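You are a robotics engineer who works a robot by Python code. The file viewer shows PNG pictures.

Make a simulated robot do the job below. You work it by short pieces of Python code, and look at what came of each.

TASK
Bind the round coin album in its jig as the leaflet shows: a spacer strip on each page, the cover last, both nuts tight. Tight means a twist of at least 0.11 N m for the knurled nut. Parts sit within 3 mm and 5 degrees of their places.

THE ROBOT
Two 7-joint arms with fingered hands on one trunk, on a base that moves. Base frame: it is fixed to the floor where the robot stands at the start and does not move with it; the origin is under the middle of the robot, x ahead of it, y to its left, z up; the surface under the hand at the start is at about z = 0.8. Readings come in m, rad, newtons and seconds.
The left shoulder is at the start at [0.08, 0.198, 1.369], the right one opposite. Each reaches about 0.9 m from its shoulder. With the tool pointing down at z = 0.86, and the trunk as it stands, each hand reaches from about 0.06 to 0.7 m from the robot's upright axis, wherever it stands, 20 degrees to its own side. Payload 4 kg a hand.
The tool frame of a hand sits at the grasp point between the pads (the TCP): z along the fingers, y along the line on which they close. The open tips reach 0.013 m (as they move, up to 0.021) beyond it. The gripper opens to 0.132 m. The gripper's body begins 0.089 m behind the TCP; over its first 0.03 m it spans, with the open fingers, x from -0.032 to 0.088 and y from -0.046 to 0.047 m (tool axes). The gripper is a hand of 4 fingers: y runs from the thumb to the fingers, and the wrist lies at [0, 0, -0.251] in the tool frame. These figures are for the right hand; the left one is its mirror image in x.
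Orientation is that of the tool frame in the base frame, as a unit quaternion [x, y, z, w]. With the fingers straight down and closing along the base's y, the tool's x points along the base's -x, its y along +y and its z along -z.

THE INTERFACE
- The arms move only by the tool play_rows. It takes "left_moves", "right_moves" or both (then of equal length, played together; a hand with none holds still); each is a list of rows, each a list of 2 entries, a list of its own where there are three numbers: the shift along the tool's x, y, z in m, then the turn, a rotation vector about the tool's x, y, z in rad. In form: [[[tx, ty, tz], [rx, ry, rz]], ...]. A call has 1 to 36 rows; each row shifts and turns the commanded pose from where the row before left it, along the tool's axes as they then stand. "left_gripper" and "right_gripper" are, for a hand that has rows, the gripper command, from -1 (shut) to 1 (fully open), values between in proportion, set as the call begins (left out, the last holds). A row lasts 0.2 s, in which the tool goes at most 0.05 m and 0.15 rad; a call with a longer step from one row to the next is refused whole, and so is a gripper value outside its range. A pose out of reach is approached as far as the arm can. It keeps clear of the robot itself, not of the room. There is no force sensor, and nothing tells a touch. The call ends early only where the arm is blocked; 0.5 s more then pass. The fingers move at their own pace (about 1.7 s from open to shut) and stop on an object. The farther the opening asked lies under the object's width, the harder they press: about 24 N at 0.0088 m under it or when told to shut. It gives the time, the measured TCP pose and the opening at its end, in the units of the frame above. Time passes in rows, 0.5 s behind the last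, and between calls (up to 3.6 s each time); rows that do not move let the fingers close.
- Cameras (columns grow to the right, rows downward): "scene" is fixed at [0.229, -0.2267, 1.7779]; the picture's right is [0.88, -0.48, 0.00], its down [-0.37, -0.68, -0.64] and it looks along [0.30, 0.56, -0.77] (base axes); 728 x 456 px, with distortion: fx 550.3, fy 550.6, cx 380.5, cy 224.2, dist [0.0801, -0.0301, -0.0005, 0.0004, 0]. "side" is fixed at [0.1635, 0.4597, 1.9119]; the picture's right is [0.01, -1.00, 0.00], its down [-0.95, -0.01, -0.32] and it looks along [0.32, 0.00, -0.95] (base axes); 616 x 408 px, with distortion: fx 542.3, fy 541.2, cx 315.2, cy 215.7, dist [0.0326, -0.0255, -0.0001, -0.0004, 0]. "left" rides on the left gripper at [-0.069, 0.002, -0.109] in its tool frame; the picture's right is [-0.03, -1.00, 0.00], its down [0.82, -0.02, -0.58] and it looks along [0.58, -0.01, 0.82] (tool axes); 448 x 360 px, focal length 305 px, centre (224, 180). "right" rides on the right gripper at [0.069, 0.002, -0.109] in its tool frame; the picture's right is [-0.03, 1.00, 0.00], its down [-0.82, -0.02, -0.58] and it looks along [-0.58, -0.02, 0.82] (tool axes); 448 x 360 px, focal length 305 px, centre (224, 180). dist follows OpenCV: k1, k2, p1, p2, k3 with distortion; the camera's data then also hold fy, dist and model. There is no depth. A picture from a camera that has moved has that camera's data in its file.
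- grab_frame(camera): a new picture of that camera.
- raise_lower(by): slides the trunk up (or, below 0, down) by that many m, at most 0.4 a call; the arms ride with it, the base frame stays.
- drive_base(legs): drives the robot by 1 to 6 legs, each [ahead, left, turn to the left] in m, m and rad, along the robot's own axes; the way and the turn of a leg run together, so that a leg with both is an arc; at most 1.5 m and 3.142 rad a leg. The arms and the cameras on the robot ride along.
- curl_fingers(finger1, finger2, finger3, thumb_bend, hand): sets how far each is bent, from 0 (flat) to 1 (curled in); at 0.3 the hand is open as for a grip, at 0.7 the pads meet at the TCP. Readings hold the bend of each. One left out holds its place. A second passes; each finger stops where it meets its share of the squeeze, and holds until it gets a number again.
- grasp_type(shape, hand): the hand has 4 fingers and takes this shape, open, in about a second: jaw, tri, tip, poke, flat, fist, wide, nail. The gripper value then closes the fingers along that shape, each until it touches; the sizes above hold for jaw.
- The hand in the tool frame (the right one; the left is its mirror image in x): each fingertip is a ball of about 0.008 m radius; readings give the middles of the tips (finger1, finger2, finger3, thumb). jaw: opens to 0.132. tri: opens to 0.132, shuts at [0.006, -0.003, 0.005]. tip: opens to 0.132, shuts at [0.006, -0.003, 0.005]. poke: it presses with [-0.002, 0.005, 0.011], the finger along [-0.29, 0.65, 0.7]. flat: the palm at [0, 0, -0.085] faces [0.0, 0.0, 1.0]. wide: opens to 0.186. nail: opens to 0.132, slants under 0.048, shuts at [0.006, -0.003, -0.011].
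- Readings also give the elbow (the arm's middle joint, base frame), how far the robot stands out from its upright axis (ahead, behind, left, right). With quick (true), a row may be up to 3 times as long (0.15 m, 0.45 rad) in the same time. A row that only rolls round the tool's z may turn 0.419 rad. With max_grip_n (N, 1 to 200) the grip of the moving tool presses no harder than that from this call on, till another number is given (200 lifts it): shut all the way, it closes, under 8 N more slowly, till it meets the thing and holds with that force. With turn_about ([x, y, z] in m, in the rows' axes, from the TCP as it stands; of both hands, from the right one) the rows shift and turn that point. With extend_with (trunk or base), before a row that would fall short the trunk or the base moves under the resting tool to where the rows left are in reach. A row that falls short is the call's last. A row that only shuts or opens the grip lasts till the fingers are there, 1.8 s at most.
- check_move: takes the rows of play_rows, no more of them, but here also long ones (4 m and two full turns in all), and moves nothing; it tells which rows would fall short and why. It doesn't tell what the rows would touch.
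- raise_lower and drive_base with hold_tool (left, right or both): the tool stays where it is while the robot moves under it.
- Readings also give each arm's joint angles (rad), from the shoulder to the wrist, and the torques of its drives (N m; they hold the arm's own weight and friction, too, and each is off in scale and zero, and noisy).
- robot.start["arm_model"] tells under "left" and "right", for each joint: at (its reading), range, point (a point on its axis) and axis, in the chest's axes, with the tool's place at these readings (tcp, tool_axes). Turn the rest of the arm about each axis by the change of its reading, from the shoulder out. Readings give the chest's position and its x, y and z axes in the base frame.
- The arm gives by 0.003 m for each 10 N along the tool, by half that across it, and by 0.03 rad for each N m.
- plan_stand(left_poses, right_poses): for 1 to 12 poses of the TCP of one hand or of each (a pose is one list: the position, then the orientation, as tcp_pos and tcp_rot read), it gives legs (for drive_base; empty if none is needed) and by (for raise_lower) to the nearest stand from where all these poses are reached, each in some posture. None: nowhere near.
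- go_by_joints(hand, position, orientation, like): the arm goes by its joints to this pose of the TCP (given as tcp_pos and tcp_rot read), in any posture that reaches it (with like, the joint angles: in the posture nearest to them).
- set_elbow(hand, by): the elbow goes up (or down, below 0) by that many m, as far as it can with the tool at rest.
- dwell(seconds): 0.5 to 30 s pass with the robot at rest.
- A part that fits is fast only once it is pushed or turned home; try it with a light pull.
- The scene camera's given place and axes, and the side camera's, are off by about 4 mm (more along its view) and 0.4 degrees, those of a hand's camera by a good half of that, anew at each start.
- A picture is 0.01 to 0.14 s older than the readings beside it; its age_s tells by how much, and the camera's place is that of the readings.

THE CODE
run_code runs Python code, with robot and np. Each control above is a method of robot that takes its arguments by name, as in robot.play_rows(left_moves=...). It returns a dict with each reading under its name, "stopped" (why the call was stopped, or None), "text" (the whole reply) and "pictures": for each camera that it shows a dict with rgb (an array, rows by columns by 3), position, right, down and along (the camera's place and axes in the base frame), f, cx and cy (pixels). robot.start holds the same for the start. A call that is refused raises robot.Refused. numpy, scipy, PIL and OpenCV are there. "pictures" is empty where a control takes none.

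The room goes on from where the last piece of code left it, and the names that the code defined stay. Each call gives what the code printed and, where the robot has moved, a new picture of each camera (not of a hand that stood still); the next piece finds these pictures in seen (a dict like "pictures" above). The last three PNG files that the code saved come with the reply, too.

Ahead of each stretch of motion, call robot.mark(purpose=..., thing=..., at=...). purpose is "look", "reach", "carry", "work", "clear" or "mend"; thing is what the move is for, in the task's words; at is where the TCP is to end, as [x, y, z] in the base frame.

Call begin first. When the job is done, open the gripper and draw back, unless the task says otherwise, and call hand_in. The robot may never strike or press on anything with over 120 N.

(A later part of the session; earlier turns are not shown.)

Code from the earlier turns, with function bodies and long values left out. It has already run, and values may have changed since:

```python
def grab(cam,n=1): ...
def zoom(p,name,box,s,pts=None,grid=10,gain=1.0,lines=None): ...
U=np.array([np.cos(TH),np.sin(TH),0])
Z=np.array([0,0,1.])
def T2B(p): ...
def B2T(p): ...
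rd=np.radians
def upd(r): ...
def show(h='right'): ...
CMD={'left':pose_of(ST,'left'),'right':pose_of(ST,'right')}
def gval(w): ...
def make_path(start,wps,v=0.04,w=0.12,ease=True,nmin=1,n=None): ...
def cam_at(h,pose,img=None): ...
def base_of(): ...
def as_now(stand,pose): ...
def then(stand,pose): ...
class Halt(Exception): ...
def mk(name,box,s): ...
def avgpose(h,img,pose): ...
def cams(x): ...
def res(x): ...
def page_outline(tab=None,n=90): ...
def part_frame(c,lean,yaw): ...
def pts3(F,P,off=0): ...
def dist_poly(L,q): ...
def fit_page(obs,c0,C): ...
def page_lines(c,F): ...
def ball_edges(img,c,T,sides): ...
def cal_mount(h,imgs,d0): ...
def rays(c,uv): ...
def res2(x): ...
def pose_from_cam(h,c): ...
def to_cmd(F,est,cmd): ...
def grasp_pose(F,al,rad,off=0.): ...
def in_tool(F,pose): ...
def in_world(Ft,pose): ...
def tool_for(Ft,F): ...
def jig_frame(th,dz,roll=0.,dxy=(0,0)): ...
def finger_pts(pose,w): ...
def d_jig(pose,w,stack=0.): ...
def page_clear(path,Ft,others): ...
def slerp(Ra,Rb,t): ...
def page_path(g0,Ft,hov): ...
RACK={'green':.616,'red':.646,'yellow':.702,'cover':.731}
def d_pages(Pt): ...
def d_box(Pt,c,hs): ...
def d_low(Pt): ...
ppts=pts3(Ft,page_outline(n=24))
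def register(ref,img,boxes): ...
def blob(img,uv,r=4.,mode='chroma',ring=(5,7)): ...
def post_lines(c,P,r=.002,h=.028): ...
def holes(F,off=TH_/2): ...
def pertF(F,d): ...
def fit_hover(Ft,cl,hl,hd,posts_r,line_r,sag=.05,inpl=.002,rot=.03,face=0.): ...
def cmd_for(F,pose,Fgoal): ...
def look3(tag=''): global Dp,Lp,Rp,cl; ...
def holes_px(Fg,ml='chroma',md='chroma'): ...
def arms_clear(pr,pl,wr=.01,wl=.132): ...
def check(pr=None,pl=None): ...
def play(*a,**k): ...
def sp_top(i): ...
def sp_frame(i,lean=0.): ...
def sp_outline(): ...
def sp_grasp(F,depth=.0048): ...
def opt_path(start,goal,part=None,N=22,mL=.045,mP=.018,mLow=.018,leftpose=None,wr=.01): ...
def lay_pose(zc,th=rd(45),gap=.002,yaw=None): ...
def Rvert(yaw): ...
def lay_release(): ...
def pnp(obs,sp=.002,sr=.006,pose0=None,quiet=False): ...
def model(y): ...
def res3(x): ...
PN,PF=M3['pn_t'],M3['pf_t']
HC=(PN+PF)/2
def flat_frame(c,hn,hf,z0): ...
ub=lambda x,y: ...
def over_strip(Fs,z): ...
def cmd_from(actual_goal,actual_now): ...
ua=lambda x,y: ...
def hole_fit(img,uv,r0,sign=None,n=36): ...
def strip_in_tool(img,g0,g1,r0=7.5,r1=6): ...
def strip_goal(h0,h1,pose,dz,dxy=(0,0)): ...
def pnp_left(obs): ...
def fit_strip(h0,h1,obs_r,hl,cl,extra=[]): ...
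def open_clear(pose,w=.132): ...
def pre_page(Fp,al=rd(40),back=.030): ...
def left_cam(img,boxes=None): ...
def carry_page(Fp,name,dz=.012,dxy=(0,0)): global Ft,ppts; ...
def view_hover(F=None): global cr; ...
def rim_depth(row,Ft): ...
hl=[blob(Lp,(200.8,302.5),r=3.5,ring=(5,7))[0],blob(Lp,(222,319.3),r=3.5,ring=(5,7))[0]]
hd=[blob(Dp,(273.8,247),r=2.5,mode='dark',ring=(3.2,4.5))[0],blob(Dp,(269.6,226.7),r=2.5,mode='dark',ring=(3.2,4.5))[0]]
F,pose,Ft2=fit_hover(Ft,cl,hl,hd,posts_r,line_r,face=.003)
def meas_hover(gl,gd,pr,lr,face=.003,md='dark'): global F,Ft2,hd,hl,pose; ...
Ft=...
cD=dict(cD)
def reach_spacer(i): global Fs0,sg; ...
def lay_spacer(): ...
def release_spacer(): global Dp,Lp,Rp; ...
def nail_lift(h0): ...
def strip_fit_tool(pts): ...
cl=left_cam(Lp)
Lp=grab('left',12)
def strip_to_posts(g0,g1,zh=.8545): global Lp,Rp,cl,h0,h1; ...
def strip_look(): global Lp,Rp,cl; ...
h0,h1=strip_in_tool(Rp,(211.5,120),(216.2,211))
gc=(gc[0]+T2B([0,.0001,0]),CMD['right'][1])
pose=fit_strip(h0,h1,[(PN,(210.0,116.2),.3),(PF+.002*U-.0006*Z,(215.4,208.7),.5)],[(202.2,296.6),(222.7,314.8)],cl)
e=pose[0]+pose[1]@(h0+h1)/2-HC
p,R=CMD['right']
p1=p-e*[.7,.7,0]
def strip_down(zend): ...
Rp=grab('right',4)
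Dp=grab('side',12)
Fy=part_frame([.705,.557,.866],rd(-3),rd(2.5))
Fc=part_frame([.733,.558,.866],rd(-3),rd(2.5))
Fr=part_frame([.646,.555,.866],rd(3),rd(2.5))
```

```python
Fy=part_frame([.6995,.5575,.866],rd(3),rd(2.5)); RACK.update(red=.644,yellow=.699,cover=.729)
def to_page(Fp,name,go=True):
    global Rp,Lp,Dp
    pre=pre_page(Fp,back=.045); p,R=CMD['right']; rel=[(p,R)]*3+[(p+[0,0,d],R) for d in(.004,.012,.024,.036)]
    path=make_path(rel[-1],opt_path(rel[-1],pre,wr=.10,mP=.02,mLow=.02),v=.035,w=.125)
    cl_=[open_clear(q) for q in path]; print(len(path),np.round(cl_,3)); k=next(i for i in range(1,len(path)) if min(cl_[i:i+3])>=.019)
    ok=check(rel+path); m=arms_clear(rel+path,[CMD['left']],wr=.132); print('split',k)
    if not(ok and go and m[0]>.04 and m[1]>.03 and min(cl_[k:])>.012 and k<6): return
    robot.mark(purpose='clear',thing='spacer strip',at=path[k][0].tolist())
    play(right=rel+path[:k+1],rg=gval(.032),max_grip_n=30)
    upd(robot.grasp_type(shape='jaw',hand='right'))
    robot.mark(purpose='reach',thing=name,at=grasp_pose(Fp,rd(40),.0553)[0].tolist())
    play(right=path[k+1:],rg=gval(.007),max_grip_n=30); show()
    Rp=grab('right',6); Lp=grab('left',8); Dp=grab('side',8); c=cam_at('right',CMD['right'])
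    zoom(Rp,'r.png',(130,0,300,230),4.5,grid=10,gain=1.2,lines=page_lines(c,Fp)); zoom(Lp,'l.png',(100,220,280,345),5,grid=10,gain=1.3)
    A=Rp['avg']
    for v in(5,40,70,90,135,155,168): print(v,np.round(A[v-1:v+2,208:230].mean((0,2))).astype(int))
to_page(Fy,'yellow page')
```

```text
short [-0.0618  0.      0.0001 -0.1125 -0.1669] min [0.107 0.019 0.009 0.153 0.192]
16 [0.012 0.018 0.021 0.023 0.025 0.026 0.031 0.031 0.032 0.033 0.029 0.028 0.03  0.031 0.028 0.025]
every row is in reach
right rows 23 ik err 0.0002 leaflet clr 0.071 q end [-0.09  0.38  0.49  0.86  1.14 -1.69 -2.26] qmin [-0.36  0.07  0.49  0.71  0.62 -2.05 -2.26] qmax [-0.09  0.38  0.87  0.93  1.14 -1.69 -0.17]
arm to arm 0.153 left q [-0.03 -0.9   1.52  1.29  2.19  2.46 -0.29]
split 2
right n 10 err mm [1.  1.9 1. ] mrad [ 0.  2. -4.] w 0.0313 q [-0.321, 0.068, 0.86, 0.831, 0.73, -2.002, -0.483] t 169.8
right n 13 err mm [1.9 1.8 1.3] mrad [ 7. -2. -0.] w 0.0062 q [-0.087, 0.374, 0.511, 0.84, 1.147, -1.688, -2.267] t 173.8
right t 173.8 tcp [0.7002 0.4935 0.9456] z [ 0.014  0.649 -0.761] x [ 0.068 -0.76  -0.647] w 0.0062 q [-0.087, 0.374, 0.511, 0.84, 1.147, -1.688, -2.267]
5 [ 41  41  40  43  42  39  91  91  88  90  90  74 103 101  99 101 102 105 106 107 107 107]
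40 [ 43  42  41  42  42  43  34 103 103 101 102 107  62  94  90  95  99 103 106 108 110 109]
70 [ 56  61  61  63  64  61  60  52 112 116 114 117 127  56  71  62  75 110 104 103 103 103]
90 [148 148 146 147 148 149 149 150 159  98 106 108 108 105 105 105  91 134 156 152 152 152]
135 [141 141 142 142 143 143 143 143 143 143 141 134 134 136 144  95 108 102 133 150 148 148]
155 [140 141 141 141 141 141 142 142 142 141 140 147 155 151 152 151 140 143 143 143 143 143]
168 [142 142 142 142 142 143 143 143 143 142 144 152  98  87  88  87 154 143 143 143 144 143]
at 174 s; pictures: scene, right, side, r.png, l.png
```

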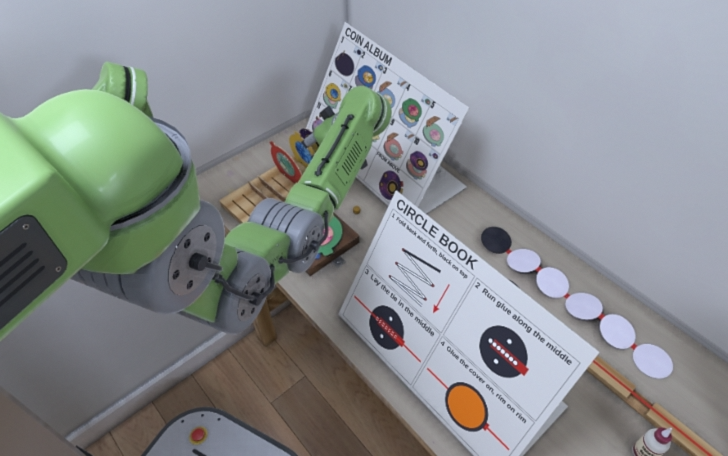

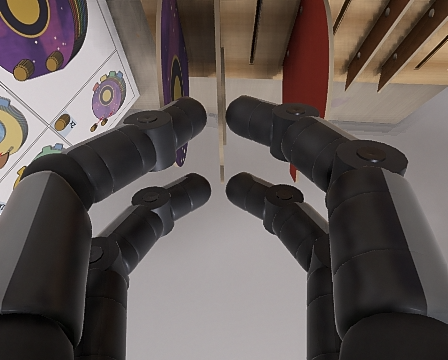

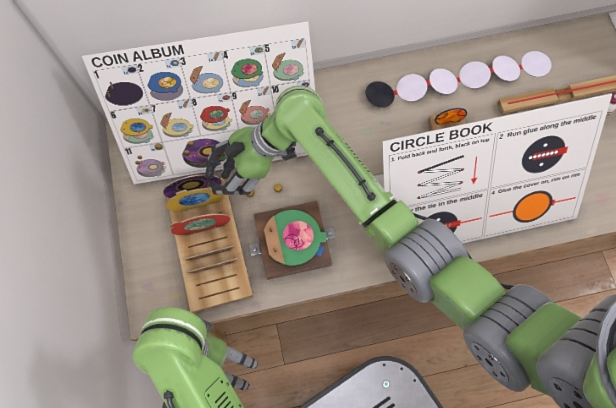

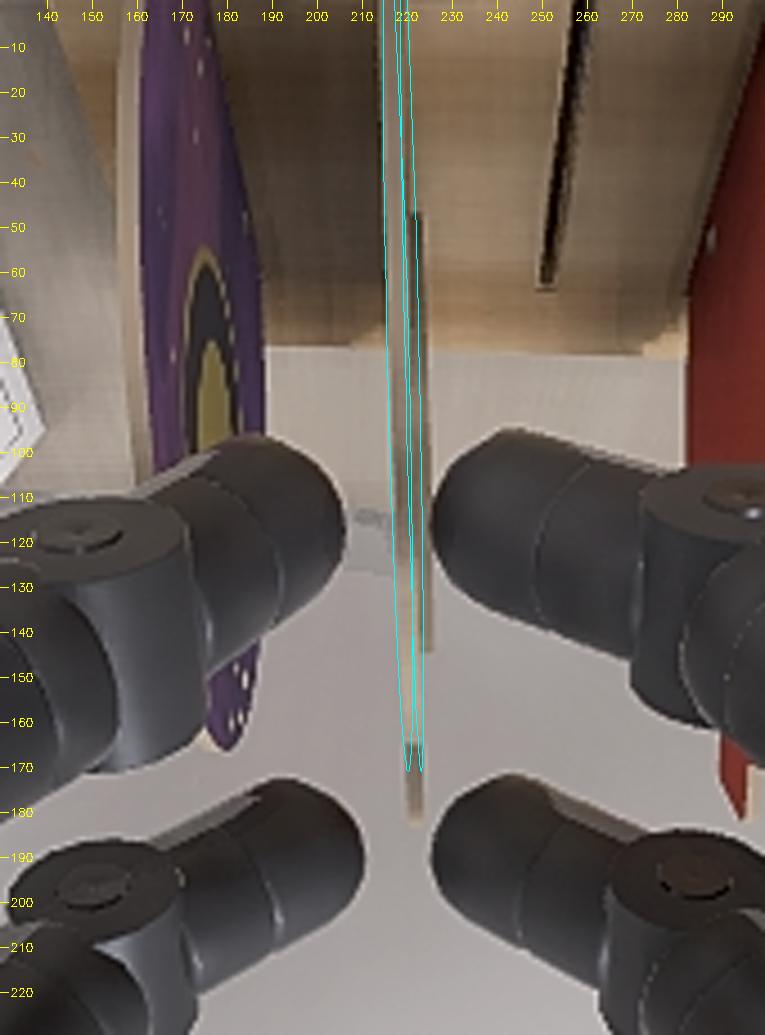

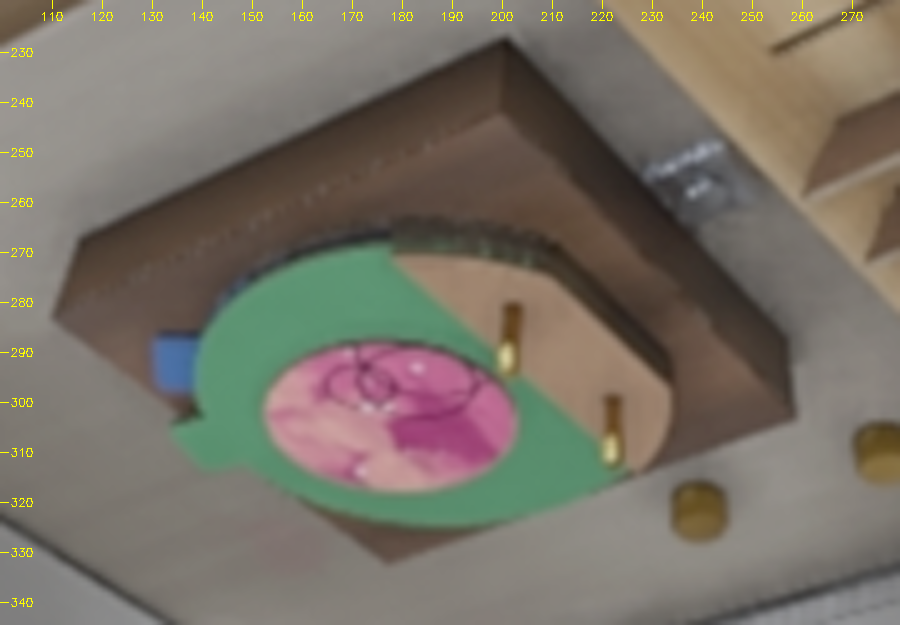

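```python
Fy=(Fy[0]+Fy[1][:,1]*.0003,Fy[1]); gp=grasp_pose(Fy,rd(40),.0553,0)
play(right=make_path(CMD['right'],[gp],v=.013))
play(right=[gp]*3,rg=-1,max_grip_n=16); show()
Rp=grab('right',6); zoom(Rp,'r.png',(100,0,350,230),3.5,grid=20,gain=1.3)
Ftt=in_tool(Fy,CMD['right']); Ftt=(Ftt[0]*[1,0,1],Ftt[1])
for st in(.8326,.8368,.841):
    for th in(17,19,20.5):
        print(st,th,[round(d_jig(tool_for(Ftt,jig_frame(rd(th-1),dz,rd(1.2))),.010,st-.827),4) for dz in(-.003,-.005,-.007)])
```

```text
right n 5 err mm [0.8 0.6 0.2] mrad [ 4.  2. -1.] w 0.0063 q [-0.136, 0.478, 0.386, 0.719, 1.077, -1.503, -2.388] t 175.3
right n 3 err mm [1.  0.4 0.1] mrad [4. 0. 3.] w 0.0001 q [-0.136, 0.476, 0.386, 0.721, 1.075, -1.501, -2.388] t 176.6
right t 176.6 tcp [0.6995 0.521  0.9099] z [ 0.01   0.647 -0.762] x [ 0.069 -0.761 -0.645] w 0.0001 q [-0.136, 0.476, 0.386, 0.721, 1.075, -1.501, -2.388]
0.8326 17 [np.float64(0.0069), np.float64(0.005), np.float64(0.0031)]
0.8326 19 [np.float64(0.0105), np.float64(0.0085), np.float64(0.0066)]
0.8326 20.5 [np.float64(0.0132), np.float64(0.0112), np.float64(0.0093)]
0.8368 17 [np.float64(0.0062), np.float64(0.0046), np.float64(0.0031)]
0.8368 19 [np.float64(0.0086), np.float64(0.0069), np.float64(0.0053)]
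0.8368 20.5 [np.float64(0.0104), np.float64(0.0087), np.float64(0.007)]
0.841 17 [np.float64(0.003), np.float64(0.0016), np.float64(-0.0002)]
0.841 19 [np.float64(0.0051), np.float64(0.0036), np.float64(0.0022)]
0.841 20.5 [np.float64(0.0068), np.float64(0.0052), np.float64(0.0037)]
at 177 s; pictures: scene, right, side, r.png
```

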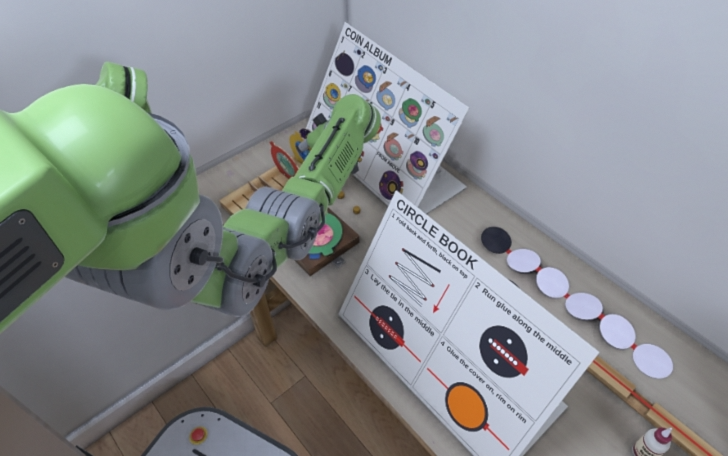

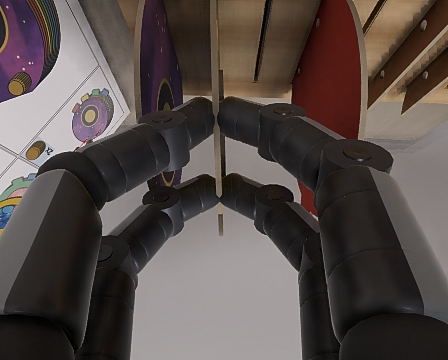

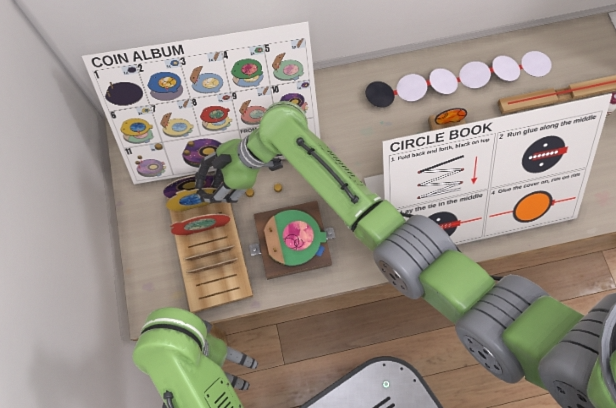

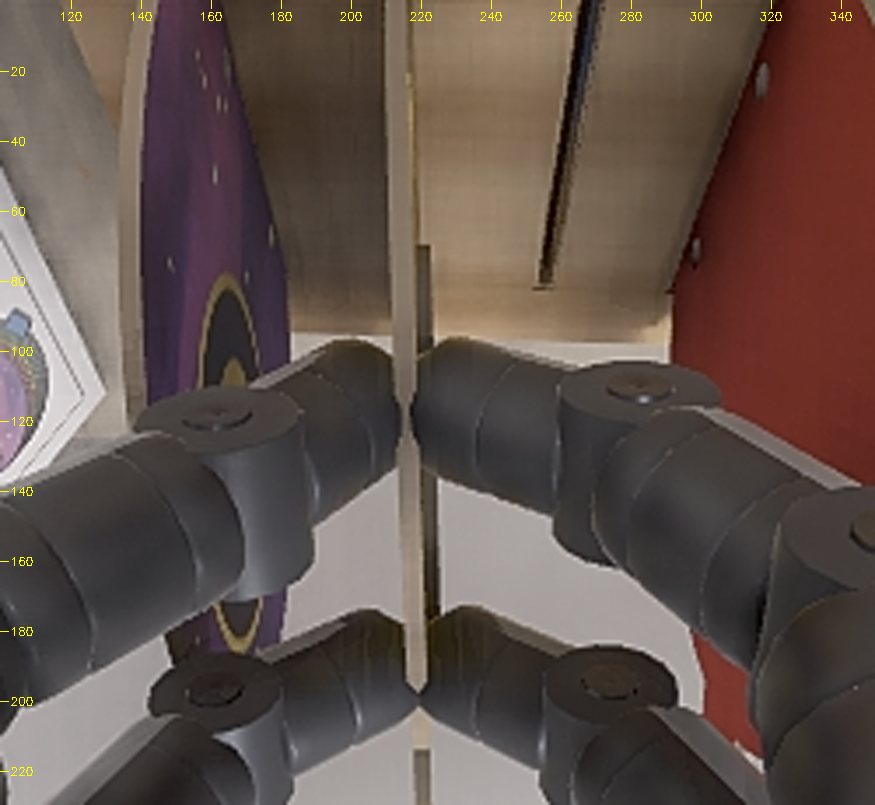

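```python
def d_stack(pose,w,ztab,ztop):
    P,r_=finger_pts(pose,w); P=B2T(P); rad=np.linalg.norm(P[:,:2]-[.586,.3818],axis=1)
    f=lambda R_,z:(np.hypot(np.maximum(rad-R_,0),np.maximum(P[:,2]-z,0))-r_).min()
    return min(f(.070,ztab),f(.0605,ztop),d_jig(pose,w,0))
for zt_,zp in((.8326,.8326),(.8326,.8368),(.8326,.841),(.8368,.8368),(.841,.841)):
    for th in(17,18.5,20):
        print(zt_,zp,th,[float(round(d_stack(tool_for(Ftt,jig_frame(rd(th-1),dz,rd(1.2))),.009,zt_,zp),4)) for dz in(-.003,-.005,-.007)])
def carry_page(Fp,name,dz=.0095,dxy=(0,0),th=16):
    global Ft,ppts
    Ft=in_tool(Fp,CMD['right']); Ft=(Ft[0]*[1,0,1],Ft[1]); ppts=pts3(Ft,page_outline(n=24))
    RACK.pop(name,None); p,R=CMD['right']; a,n,s=Fp[1].T
    up=[(p-s*.008,R),(p-s*.02,R),(p-s*.04+a*.012,R)]
    hov=tool_for(Ft,jig_frame(rd(th),dz,rd(1.0),dxy)); hov2=(hov[0]+[0,0,.010],hov[1])
    pa=opt_path(up[-1],hov2,ppts,mLow=.02)
    return up+make_path(up[-1],pa,v=.03,w=.125)+[(hov[0]+[0,0,.003],hov[1]),hov]
path=carry_page(Fy,'yellow',dxy=(-.0002,.0008),th=16.3)
print(len(path)); print(np.round([np.r_[B2T(q[0]),B2T(in_world(Ft,q)[0])] for q in path],3))
ok=check(path); arms_clear(path,[CMD['left']])
```

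```text
0.8326 0.8326 17 [0.005, 0.003, 0.0011]
0.8326 0.8326 18.5 [0.0071, 0.0052, 0.0032]
0.8326 0.8326 20 [0.0093, 0.0074, 0.0054]
0.8326 0.8368 17 [0.005, 0.003, 0.0011]
0.8326 0.8368 18.5 [0.0071, 0.0052, 0.0032]
0.8326 0.8368 20 [0.0093, 0.0074, 0.0054]
0.8326 0.841 17 [0.0028, 0.0014, -0.0002]
0.8326 0.841 18.5 [0.0044, 0.0028, 0.0014]
0.8326 0.841 20 [0.0061, 0.0045, 0.0029]
0.8368 0.8368 17 [0.0009, -0.001, -0.0029]
0.8368 0.8368 18.5 [0.003, 0.0011, -0.0008]
0.8368 0.8368 20 [0.0052, 0.0033, 0.0013]
0.841 0.841 17 [-0.003, -0.0047, -0.006]
0.841 0.841 18.5 [-0.001, -0.0028, -0.0045]
0.841 0.841 20 [0.0011, -0.0008, -0.0026]
short [-0.0022  0.0002  0.0001 -0.1448  0.    ] min [0.047 0.018 0.013 0.185 0.01 ]
24
[[0.698 0.521 0.918 0.699 0.557 0.874]
 [0.697 0.521 0.93  0.698 0.557 0.886]
 [0.697 0.509 0.95  0.698 0.545 0.906]
 [0.694 0.502 0.952 0.696 0.539 0.909]
 [0.688 0.488 0.956 0.692 0.526 0.914]
 [0.682 0.476 0.959 0.689 0.514 0.917]
 [0.676 0.464 0.96  0.685 0.502 0.919]
 [0.671 0.453 0.961 0.682 0.491 0.919]
 [0.665 0.442 0.961 0.678 0.479 0.92 ]
 [0.659 0.431 0.96  0.673 0.469 0.919]
 [0.652 0.421 0.958 0.668 0.459 0.918]
 [0.645 0.411 0.955 0.662 0.449 0.916]
 [0.637 0.402 0.952 0.655 0.44  0.913]
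 [0.629 0.394 0.948 0.648 0.433 0.91 ]
 [0.619 0.387 0.942 0.639 0.426 0.906]
 [0.609 0.38  0.936 0.63  0.421 0.902]
 [0.597 0.374 0.929 0.62  0.417 0.899]
 [0.586 0.369 0.922 0.611 0.413 0.895]
 [0.574 0.363 0.914 0.602 0.408 0.892]
 [0.563 0.357 0.907 0.594 0.401 0.889]
 [0.554 0.348 0.9   0.588 0.391 0.886]
 [0.549 0.342 0.898 0.586 0.384 0.885]
 [0.549 0.342 0.891 0.586 0.384 0.878]
 [0.549 0.342 0.888 0.586 0.384 0.875]]
every row is in reach
right rows 24 ik err 0.0001 leaflet clr 0.047 q end [ 0.05 -0.68  0.43  1.53  1.75 -0.62 -1.75] qmin [-0.14 -0.7   0.4   0.72  0.99 -1.64 -2.36] qmax [ 0.1   0.48  0.87  1.56  1.75 -0.62 -1.12]
arm to arm 0.185 left q [-0.03 -0.89  1.5   1.29  2.2   2.45 -0.28]
at 177 s; pictures: scene, side
```

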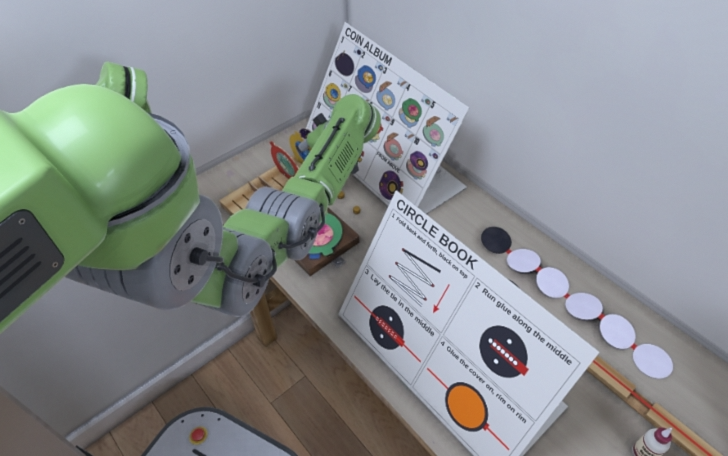

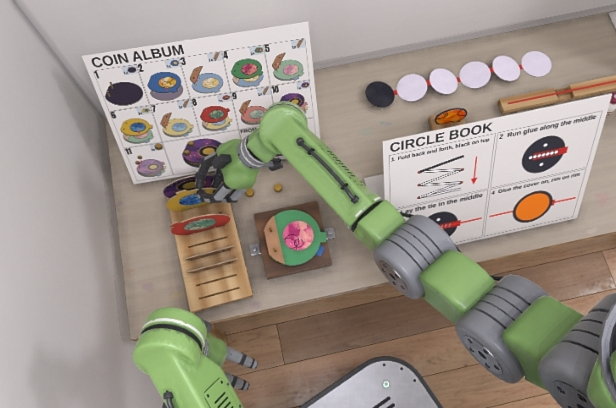

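```python
robot.mark(purpose='carry',thing='yellow page',at=path[-1][0].tolist())
play(right=path); show(); look3(); view_hover()
A=Rp['avg']
for v in(10,70,205): print(v,np.round(A[v-1:v+2,205:226].mean((0,2))).astype(int))
```

```text
right n 24 err mm [ 0.8  0.8 -0.3] mrad [ 3. -4.  5.] w 0.0001 q [0.068, -0.668, 0.424, 1.532, 1.763, -0.648, -1.751] t 181.9
right t 181.9 tcp [0.5499 0.3433 0.8873] z [ 0.644  0.733 -0.221] x [-0.765  0.621 -0.168] w 0.0001 q [0.068, -0.668, 0.424, 1.532, 1.763, -0.648, -1.751]
left reg [[0.86, -0.48, 0.19], [0.22, -0.08, 0.31], [0.32, -0.32, 0.73], [1.73, -0.49, 1.04]]
pred left [[201.7, 302.0], [222.7, 319.6]] side [[273.0, 247.1], [268.7, 226.9]] posts r [[199.5, 22.1], [206.7, 70.7]]
10 [60 63 66 72 76 84 69 92 95 94 94 95 98 89 61 65 67 67 68 68 68]
70 [ 69  57 115 139 131 121 101  92 101 104 104 105 105 108  98  57  63  62  86  84  74]
205 [ 49  48  46  47  47  49  50  56  67  76  82  96 108 104  89 107 106  77  60  75  46]
at 182 s; pictures: scene, right, side, r.png, l.png, d.png
```

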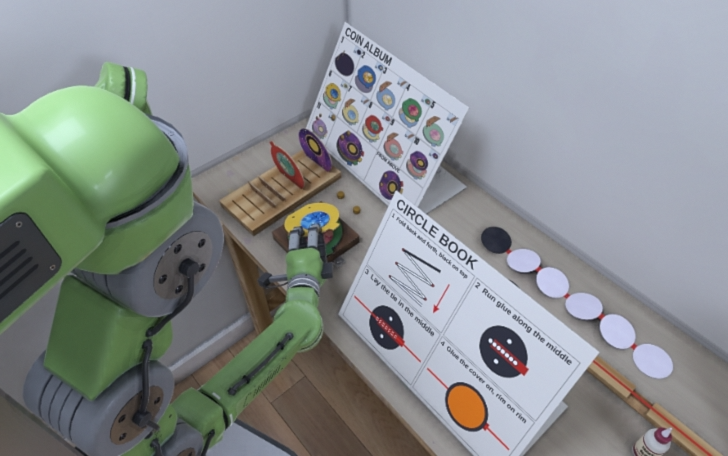

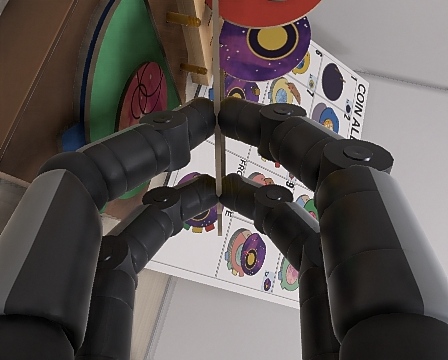

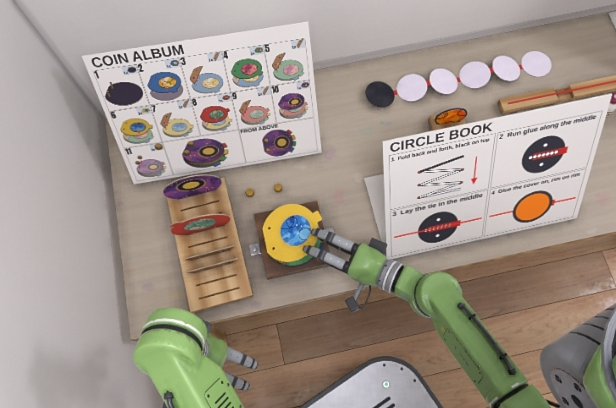

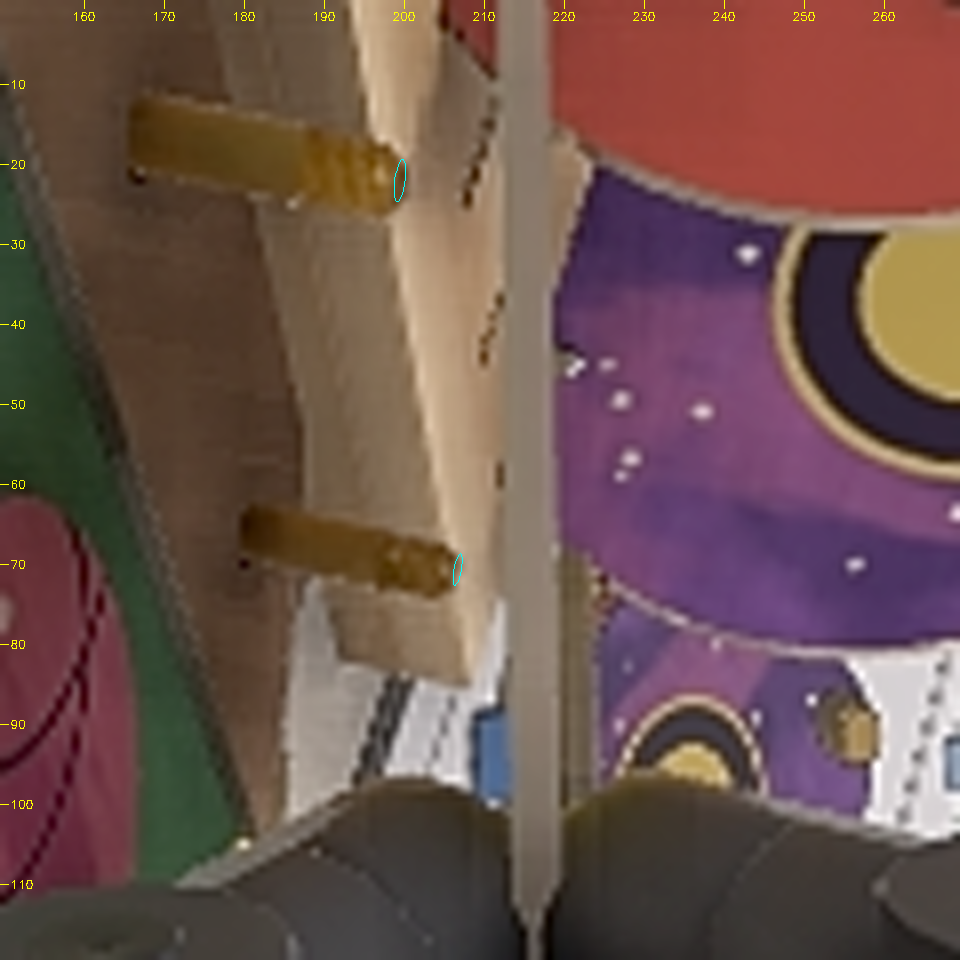

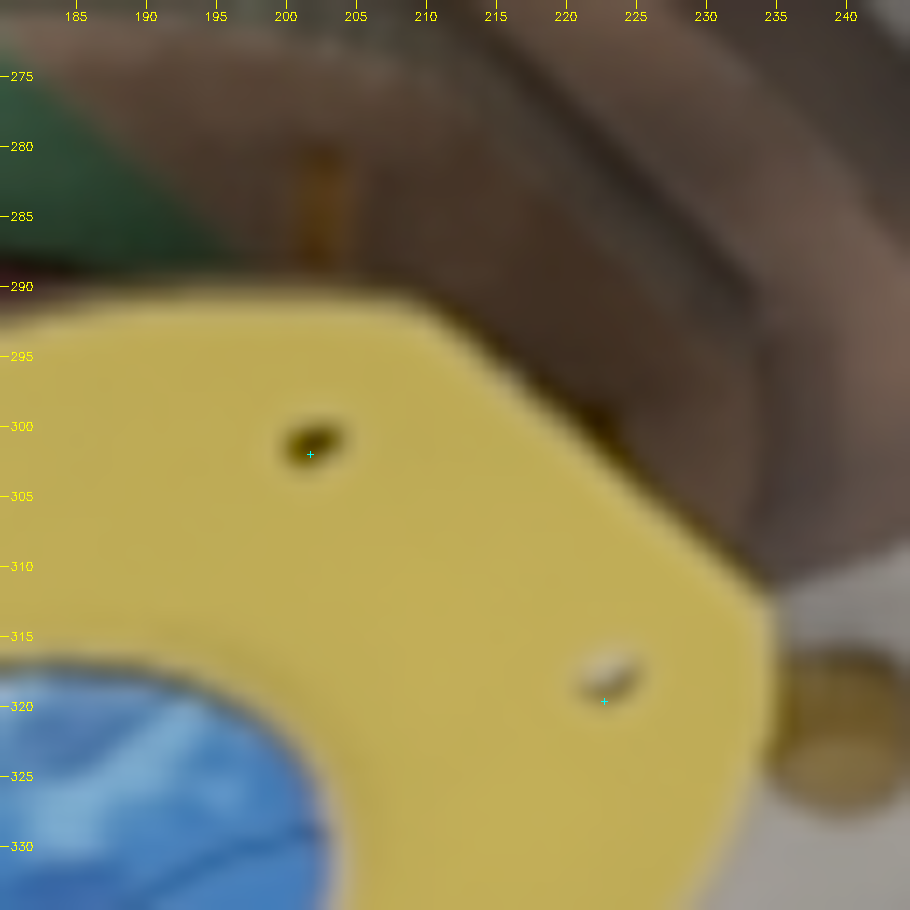

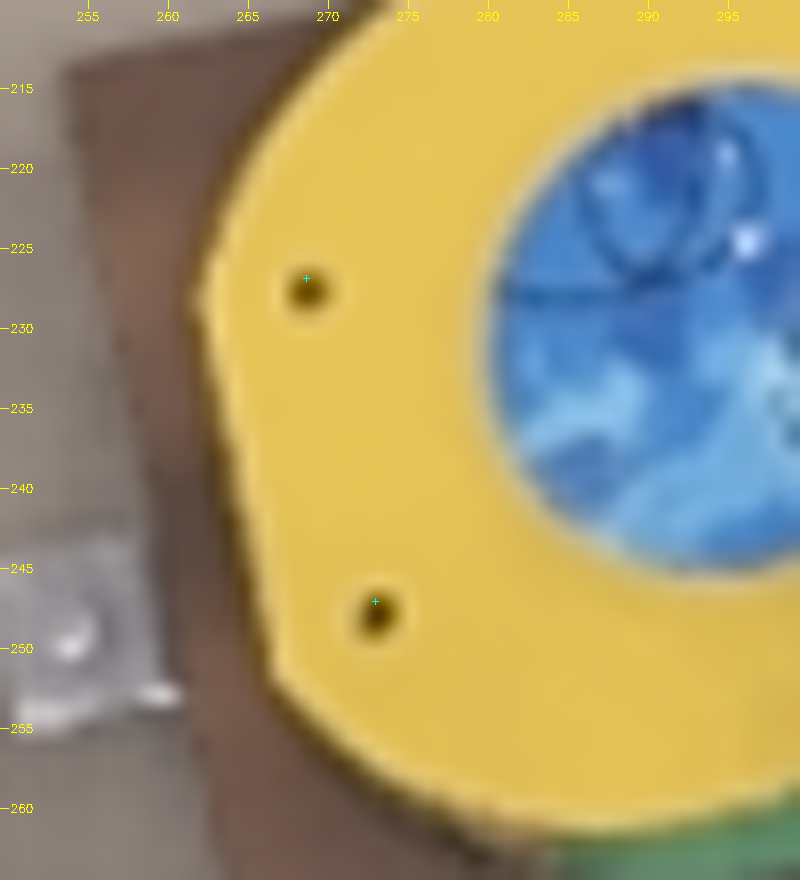

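```python
def meas_hover(gl,gd,pr,lr,face=.002,sag=.03,ml='chroma',md='dark'):
    global hl,hd,F,pose,Ft2
    hl=[None if g is None else (blob(Lp,g,r=3.5,ring=(5,7),mode=ml)[0] if ml else np.array(g)) for g in gl]
    hd=[None if g is None else (blob(Dp,g,r=2.5,mode=md,ring=(3.2,4.5))[0] if md else np.array(g)) for g in gd]
    print('hl',hl,'hd',hd)
    F,pose,Ft2=fit_hover(Ft,cl,hl,hd,[(P,uv) for P,uv in zip((PN,PF),pr) if uv is not None],[((u,r),rim_depth(r,Ft)) for u,r in zip(lr,(10,70,200))],face=face,sag=sag)
def step_to(Fgoal,n=3):
    global Ft
    prev=CMD['right']; tg=cmd_for(F,pose,Fgoal); print('step',np.round(B2T(tg[0]-prev[0])*1e3,1))
    play(right=make_path(prev,[tg],n=n)); Ft=Ft2
    look3(); view_hover(Fgoal)
meas_hover([(201.9,301.3),(223,318)],[(273.1,247.9),(268.7,227.7)],[(199.7,22.0),(206.4,71.3)],[215,216,218.5],face=.0005)
```

```text
hl [array([202.1483, 301.2051]), array([223.0915, 317.8775])] hd [array([273.1435, 247.989 ]), array([268.7982, 227.724 ])]
fit [ 0.6  0.1 -0.1] [1.  0.4 0.8] tool [ 0.4  0.3 -0.1] [-0. -1.  2.] res [-1.7 -0.9 -1.9 -1.8 -1.2 -0.1 -1.6 -0.7 -0.5  0.5  0.4 -0.6 -0.2  0.3 -0.1  0.6]
holes - tips mm [-1.09  1.39  9.3 ] [-1.05  1.52  7.58] tilt 16.5 roll 2.3
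at 182 s; pictures: none, as the robot has not moved
```

```python
step_to(jig_frame(rd(17.3),.003,rd(1.4),(0,0)))
```

```text
step [ 0.5 -1.  -4.9]
right n 3 err mm [ 0.4 -0.8  0.8] mrad [ 2. -0. -1.] w 0.0001 q [0.061, -0.658, 0.407, 1.529, 1.78, -0.628, -1.794] t 182.8
left reg [[0.82, -0.48, 0.2], [0.21, -0.09, 0.31], [0.39, -0.43, 0.73], [1.61, -0.41, 1.08]]
pred left [[201.6, 297.2], [222.3, 314.5]] side [[273.5, 247.7], [269.3, 227.7]] posts r [[210.2, 20.5], [214.4, 69.4]]
at 183 s; pictures: scene, right, side, r.png, l.png, d.png
```

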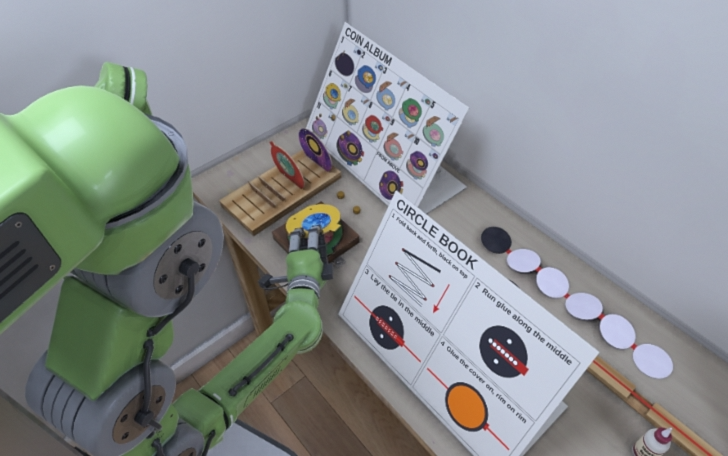

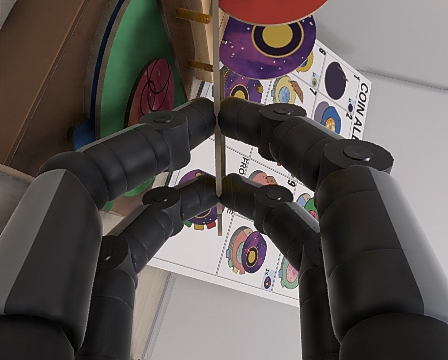

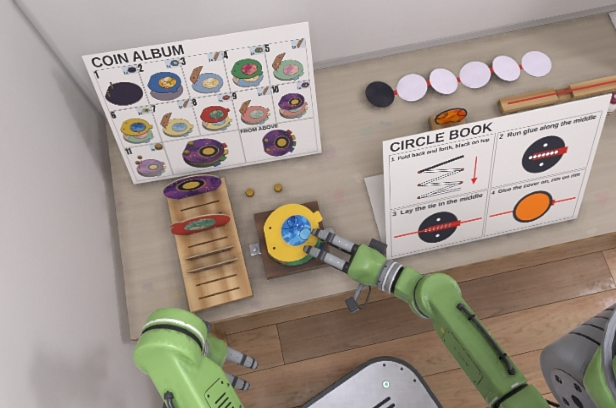

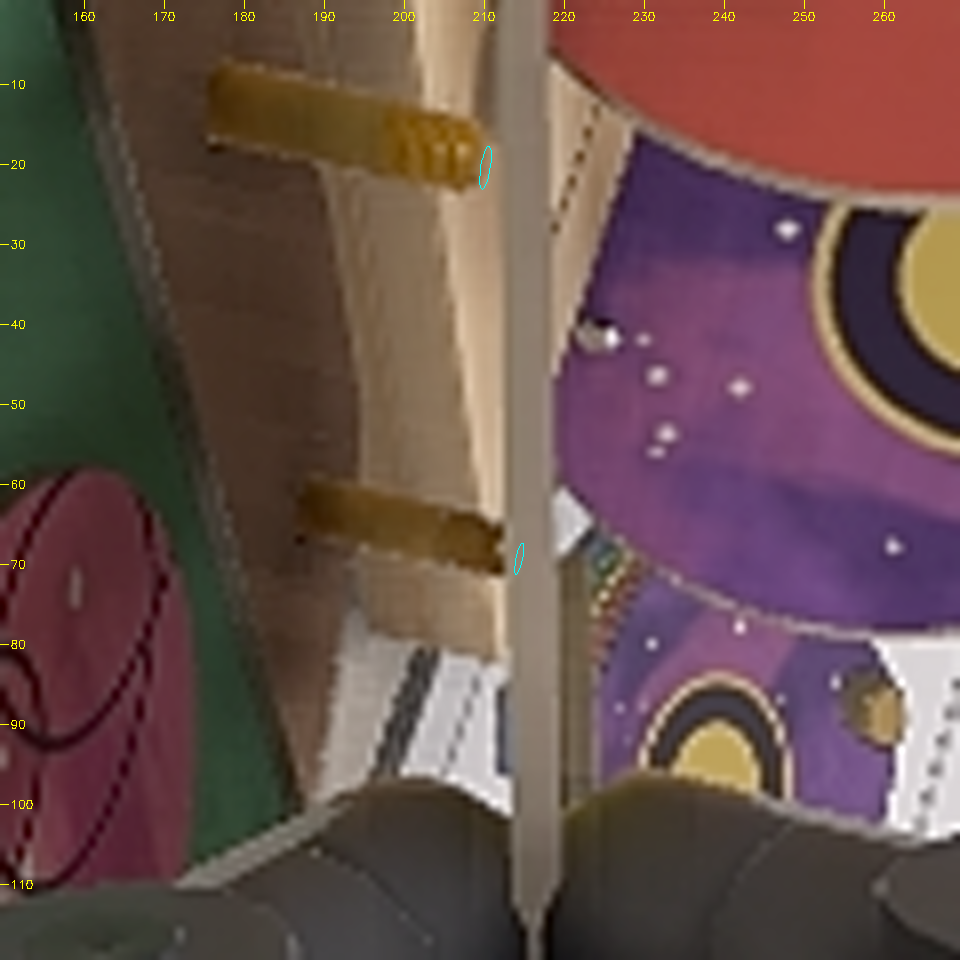

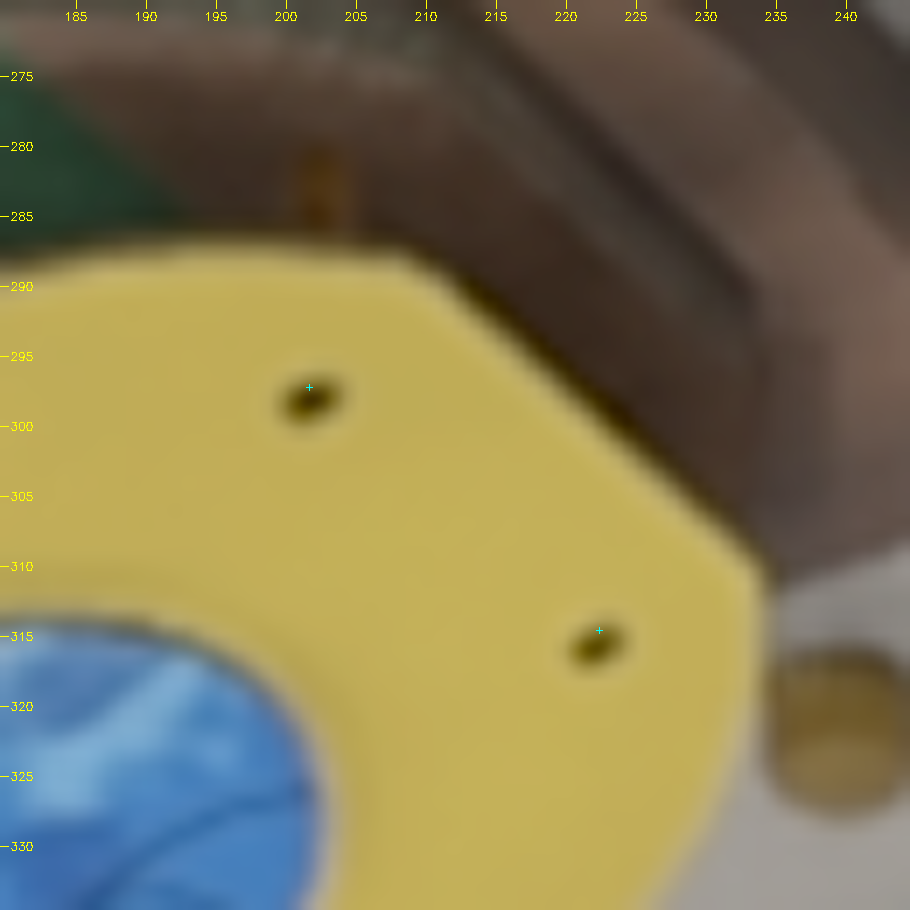

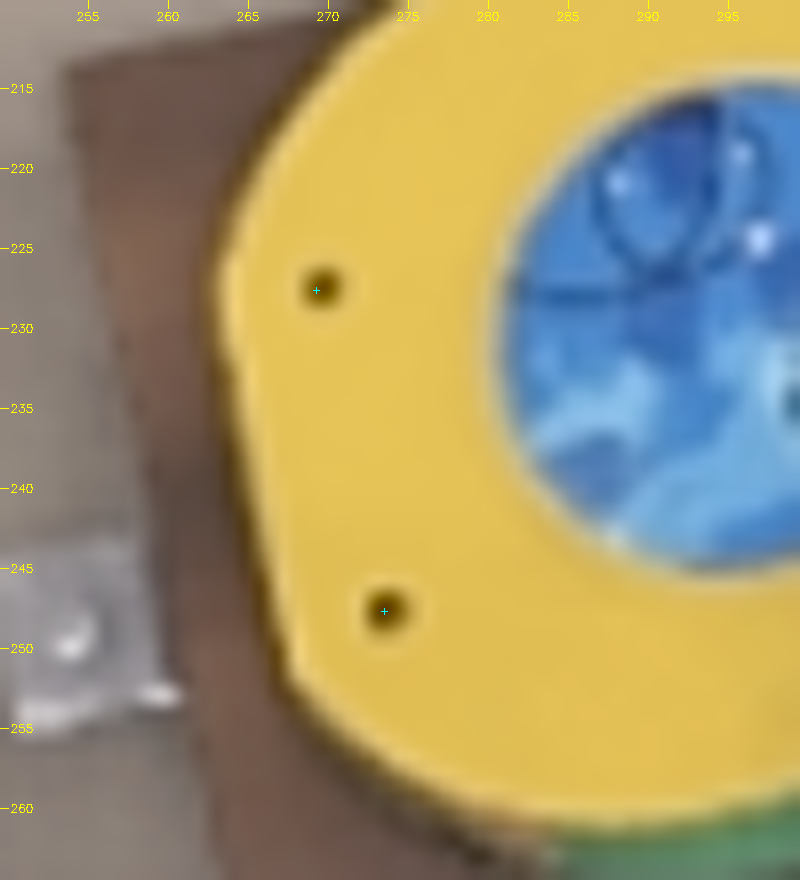

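```python
def engage(depth=-.0028):
    global Ft
    e=B2T(holes(F,0).mean(0)-HC); print('e',e)
    if np.hypot(e[0],e[1])>.001: print('too far'); return
    prev=CMD['right']; d=T2B([-e[0]*.6,-e[1]*.6,0]); D=e[2]-depth
    play(right=[(prev[0]+d-[0,0,k],prev[1]) for k in np.linspace(0,D,5)[1:]]); Ft=Ft2
    look3(); view_hover(in_world(Ft2,(pose[0]+CMD['right'][0]-prev[0],pose[1])))
meas_hover([(201.8,298.2),(222.2,315.7)],[(273.6,247.7),(269.6,227.5)],[(209.7,19.0),(213.6,68.6)],[215,216,218.5],face=.0005,sag=.02)
engage()
```

```text
hl [array([201.8798, 298.0892]), array([222.4348, 315.5869])] hd [array([273.6887, 247.7322]), array([269.6803, 227.4858])]
fit [0.6 0.  0. ] [-0.2 -0.3 -0. ] tool [ 0.6 -0.2  0.4] [ 0. -1.  0.] res [-0.9 -0.7 -0.7 -1.3 -1.  -0.4 -1.3 -0.7 -0.6  0.3  0.2 -0.3 -0.6  0.2 -0.1  0.8]
holes - tips mm [ 0.28 -0.13  4.27] [ 0.34 -0.39  3.41] tilt 17.1 roll 1.3
e [ 0.0003 -0.0003  0.0038]
right n 4 err mm [-0.1  0.4  0.7] mrad [ 2. -0. -1.] w 0.0001 q [0.059, -0.641, 0.386, 1.515, 1.808, -0.627, -1.827] t 183.9
left reg [[0.93, -0.52, 0.21], [0.23, -0.08, 0.31], [0.45, -0.69, 0.9], [3.7, -0.6, 1.08]]
pred left [[202.2, 292.8], [222.4, 310.4]] side [[273.7, 248.4], [269.6, 228.4]] posts r [[221.9, 23.7], [223.7, 72.0]]
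at 184 s; pictures: scene, right, side, r.png, l.png, d.png
```

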